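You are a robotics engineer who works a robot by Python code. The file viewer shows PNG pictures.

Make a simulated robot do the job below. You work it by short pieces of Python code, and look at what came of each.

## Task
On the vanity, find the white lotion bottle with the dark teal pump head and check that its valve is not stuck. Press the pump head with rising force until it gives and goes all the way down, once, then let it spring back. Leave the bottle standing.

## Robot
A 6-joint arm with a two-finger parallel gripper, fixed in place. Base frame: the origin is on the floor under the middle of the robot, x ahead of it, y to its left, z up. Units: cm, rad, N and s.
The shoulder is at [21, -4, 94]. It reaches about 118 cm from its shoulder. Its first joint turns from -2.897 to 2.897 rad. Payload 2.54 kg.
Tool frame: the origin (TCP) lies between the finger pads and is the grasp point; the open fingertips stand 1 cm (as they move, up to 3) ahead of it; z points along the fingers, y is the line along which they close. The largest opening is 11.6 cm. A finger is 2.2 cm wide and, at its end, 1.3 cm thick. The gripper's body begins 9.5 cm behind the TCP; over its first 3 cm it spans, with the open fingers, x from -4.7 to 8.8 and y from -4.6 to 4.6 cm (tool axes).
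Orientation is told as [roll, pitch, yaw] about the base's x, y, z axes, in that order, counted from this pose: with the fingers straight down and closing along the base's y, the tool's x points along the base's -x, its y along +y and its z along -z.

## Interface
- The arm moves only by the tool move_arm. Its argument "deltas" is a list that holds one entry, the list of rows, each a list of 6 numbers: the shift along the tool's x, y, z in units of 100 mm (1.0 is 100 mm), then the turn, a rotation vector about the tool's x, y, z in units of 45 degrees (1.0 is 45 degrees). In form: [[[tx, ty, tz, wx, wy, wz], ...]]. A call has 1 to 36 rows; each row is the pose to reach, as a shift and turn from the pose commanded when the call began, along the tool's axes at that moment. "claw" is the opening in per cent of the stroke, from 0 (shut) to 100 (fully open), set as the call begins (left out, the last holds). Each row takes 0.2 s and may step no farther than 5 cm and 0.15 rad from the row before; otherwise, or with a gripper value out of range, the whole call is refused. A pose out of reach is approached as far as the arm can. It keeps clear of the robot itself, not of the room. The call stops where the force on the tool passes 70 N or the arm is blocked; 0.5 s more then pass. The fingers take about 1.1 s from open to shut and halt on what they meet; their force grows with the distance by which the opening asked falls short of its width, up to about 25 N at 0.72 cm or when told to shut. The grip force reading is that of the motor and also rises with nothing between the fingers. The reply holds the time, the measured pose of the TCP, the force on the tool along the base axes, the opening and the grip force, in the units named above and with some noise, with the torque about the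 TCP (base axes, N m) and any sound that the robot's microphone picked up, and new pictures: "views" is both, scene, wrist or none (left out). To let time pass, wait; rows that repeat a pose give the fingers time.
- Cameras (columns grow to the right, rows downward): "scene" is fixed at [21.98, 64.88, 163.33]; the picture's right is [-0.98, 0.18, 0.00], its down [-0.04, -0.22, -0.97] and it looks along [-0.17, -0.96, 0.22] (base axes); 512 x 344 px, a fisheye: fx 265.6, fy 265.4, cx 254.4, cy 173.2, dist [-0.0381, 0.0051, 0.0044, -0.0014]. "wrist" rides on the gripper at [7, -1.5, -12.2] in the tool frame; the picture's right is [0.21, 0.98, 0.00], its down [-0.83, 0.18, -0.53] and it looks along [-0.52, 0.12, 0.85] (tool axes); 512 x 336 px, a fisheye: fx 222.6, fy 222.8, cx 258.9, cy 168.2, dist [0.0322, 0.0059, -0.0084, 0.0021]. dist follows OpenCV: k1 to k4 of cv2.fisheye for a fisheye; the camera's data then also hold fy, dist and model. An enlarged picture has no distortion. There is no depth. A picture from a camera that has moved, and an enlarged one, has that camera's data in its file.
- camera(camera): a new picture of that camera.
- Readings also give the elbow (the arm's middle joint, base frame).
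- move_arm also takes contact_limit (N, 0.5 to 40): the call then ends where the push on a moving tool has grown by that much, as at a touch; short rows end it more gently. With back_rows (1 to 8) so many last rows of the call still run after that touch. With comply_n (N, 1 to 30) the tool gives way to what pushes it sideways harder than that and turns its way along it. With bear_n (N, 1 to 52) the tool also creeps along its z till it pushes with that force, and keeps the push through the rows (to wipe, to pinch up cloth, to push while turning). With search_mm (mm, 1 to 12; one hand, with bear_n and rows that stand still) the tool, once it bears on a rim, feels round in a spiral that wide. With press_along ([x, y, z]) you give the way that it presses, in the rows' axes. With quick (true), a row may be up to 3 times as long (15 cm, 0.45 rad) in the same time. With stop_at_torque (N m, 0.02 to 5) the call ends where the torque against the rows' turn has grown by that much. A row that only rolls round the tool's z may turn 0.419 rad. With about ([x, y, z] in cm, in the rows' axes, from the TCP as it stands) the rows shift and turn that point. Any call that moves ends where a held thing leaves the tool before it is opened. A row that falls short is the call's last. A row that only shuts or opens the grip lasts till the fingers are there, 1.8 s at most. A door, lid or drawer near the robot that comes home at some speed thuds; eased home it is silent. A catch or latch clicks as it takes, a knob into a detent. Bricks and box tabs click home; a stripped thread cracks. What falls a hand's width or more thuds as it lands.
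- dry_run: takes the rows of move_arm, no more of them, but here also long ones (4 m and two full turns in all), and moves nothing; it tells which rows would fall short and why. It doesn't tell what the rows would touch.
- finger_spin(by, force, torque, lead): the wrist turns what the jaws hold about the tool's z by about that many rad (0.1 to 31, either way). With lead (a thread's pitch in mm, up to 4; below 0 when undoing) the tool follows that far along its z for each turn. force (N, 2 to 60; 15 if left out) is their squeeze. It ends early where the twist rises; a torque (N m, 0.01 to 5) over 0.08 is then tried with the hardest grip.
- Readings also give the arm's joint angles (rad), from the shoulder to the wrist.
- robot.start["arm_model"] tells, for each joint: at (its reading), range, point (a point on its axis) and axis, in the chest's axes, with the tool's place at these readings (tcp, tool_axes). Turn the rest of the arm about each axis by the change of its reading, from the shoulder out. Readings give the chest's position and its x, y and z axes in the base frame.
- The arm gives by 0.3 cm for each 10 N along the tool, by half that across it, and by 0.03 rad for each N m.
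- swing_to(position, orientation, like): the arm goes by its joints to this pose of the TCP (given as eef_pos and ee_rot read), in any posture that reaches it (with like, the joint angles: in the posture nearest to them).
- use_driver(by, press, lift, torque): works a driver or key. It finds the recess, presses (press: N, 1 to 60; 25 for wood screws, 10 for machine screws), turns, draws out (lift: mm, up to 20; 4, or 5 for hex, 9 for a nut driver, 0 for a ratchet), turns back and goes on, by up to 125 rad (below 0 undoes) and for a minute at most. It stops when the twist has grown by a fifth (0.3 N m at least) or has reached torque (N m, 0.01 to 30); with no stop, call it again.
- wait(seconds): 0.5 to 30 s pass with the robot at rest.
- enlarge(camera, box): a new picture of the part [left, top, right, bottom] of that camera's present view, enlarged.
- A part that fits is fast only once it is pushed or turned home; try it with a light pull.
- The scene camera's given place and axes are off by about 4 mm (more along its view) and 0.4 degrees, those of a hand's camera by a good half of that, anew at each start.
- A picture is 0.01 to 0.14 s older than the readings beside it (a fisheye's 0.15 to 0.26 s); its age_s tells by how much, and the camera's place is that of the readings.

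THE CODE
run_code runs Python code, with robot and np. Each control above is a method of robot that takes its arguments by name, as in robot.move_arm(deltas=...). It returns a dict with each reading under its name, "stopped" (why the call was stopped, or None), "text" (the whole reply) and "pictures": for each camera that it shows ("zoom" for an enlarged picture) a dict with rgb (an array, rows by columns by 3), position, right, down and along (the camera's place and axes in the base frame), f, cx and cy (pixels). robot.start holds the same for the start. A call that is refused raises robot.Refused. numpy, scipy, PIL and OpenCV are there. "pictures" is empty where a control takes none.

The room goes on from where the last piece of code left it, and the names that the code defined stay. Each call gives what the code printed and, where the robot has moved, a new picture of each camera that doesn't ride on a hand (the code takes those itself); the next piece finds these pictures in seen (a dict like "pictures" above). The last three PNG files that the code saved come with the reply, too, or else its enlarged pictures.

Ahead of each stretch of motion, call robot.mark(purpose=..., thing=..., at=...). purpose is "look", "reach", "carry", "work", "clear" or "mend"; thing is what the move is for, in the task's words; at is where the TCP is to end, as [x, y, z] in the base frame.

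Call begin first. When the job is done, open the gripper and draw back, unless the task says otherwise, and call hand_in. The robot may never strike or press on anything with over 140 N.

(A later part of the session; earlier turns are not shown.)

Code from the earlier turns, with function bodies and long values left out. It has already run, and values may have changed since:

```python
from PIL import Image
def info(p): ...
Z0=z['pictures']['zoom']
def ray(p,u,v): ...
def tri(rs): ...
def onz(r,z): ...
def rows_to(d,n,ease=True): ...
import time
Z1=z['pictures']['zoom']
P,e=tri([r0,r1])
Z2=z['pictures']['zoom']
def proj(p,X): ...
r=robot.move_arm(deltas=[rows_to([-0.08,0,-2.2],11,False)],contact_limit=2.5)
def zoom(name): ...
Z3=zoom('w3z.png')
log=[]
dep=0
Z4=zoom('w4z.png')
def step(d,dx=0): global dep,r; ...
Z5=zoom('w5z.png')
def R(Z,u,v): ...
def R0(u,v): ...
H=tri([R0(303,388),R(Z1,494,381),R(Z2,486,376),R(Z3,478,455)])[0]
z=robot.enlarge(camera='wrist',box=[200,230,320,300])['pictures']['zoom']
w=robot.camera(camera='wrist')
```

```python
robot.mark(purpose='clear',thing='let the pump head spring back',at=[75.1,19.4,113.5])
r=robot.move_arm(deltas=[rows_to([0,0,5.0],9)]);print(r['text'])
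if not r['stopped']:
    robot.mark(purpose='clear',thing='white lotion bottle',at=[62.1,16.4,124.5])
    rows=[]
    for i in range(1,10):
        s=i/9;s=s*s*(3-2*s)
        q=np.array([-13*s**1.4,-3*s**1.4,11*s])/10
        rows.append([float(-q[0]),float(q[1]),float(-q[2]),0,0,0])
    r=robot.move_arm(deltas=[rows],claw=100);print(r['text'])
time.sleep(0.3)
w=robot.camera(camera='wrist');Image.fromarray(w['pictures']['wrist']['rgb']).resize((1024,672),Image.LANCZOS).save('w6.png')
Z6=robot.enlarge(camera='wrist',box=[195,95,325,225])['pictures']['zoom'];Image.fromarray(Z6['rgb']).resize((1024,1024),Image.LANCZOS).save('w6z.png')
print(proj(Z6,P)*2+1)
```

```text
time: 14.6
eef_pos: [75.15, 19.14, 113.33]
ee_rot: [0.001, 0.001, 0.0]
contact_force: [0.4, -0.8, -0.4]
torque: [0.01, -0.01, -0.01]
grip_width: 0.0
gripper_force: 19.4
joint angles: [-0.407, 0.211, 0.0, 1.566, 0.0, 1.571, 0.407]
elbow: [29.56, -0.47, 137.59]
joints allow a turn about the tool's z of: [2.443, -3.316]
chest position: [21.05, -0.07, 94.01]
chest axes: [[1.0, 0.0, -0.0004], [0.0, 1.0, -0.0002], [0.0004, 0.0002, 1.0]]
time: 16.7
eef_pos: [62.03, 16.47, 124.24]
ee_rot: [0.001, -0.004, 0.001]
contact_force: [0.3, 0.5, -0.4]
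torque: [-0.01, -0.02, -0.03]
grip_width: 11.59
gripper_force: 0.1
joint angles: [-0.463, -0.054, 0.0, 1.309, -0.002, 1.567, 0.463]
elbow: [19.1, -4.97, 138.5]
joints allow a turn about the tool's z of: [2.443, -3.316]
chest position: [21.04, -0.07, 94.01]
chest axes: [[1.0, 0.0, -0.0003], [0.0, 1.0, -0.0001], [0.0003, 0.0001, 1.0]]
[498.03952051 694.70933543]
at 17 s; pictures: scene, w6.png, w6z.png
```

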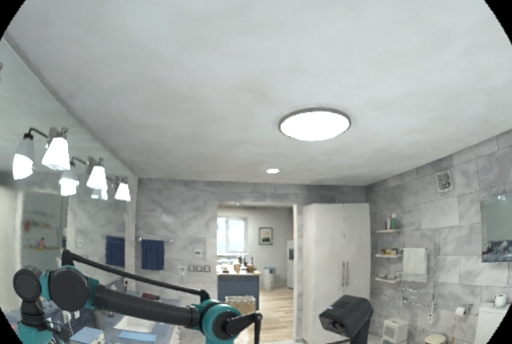

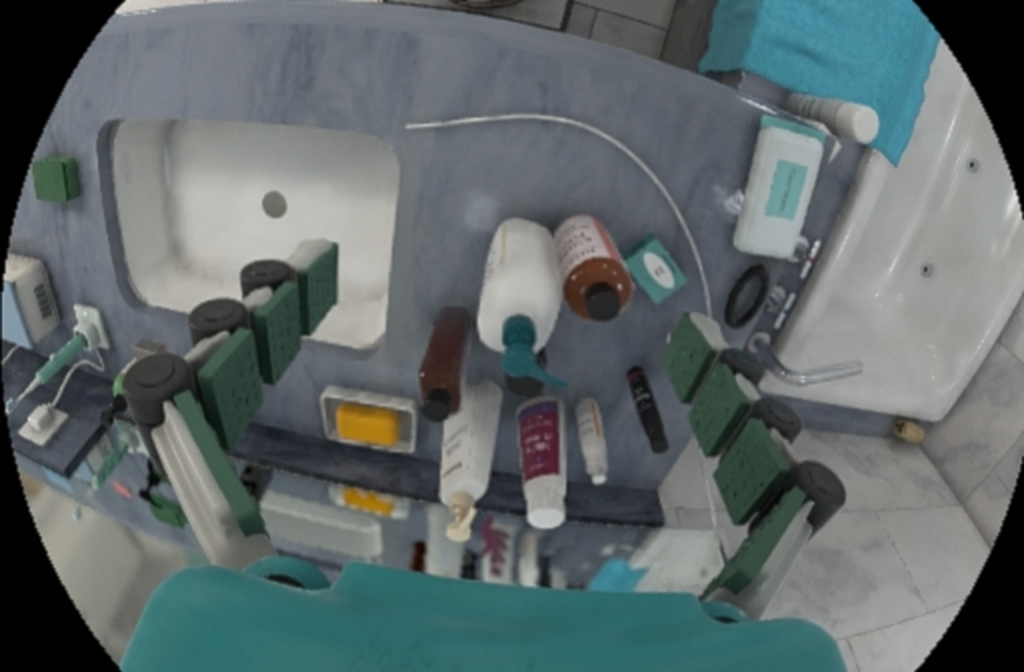

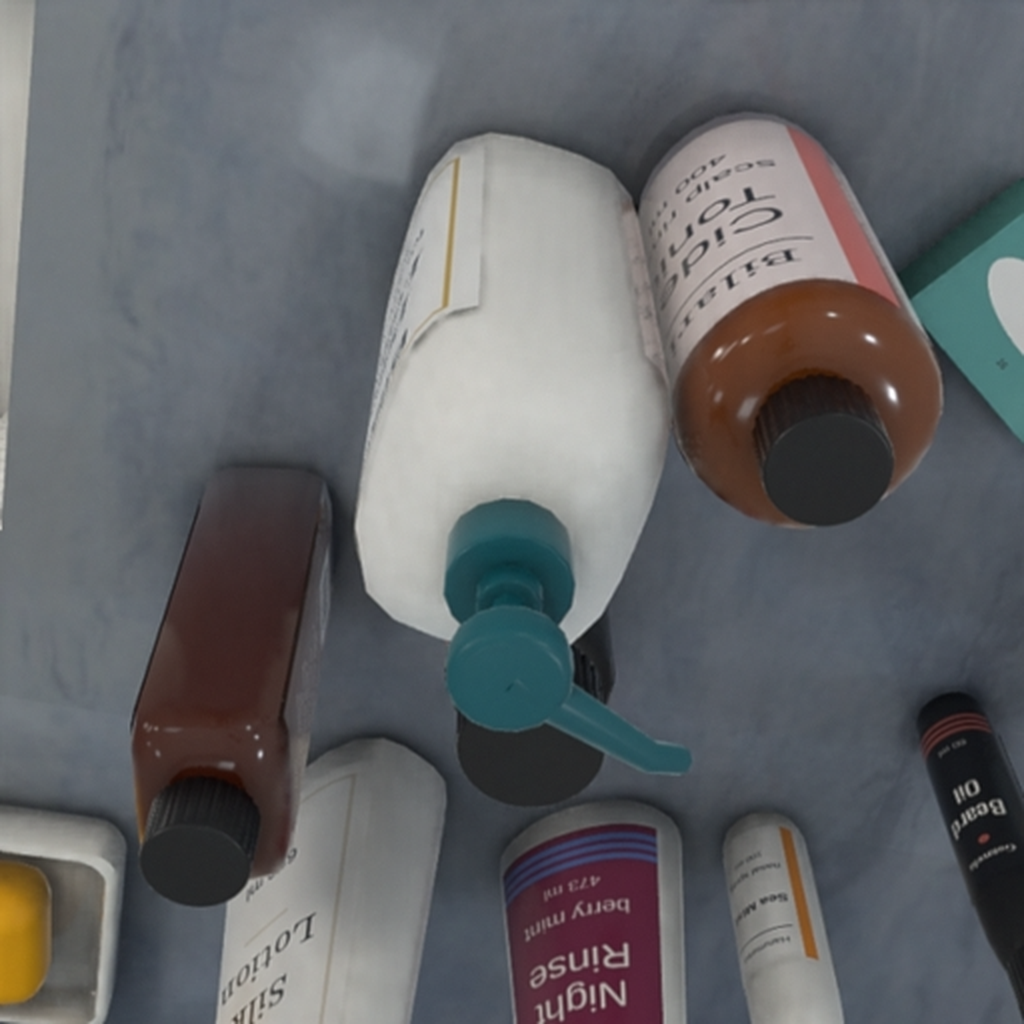

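```python
C=np.array([73.577,18.88,105.086])
print('expected up',(proj(Z6,P)-proj(Z6,C))*2,'expected down',(proj(Z6,P-[0,0,1.5])-proj(Z6,C))*2,'seen',np.array([512,686])-[510,543])
Image.fromarray(Z6['rgb'][235:385,200:350]).resize((900,900),Image.LANCZOS).save('w6c.png')
```

```text
expected up [  1.16028174 149.37541561] expected down [  1.37952044 107.99372448] seen [  2 143]
at 17 s; pictures: w6c.png
```

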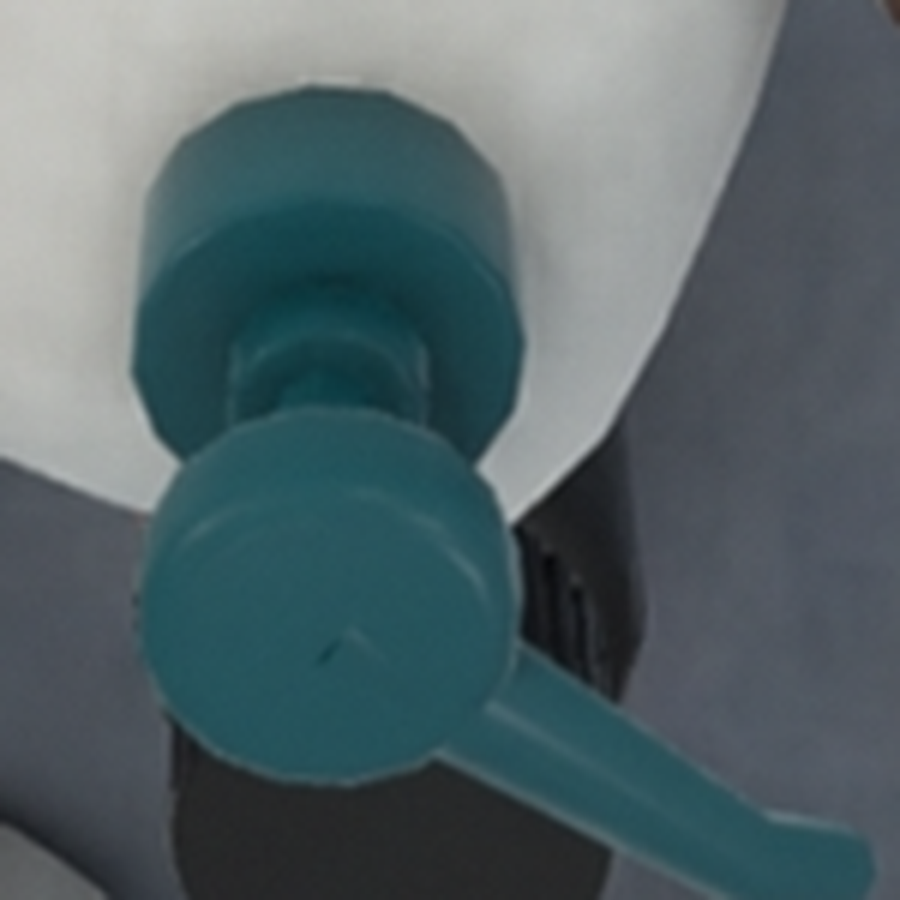

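Request:
hand_in()

```text
Handed in.
```

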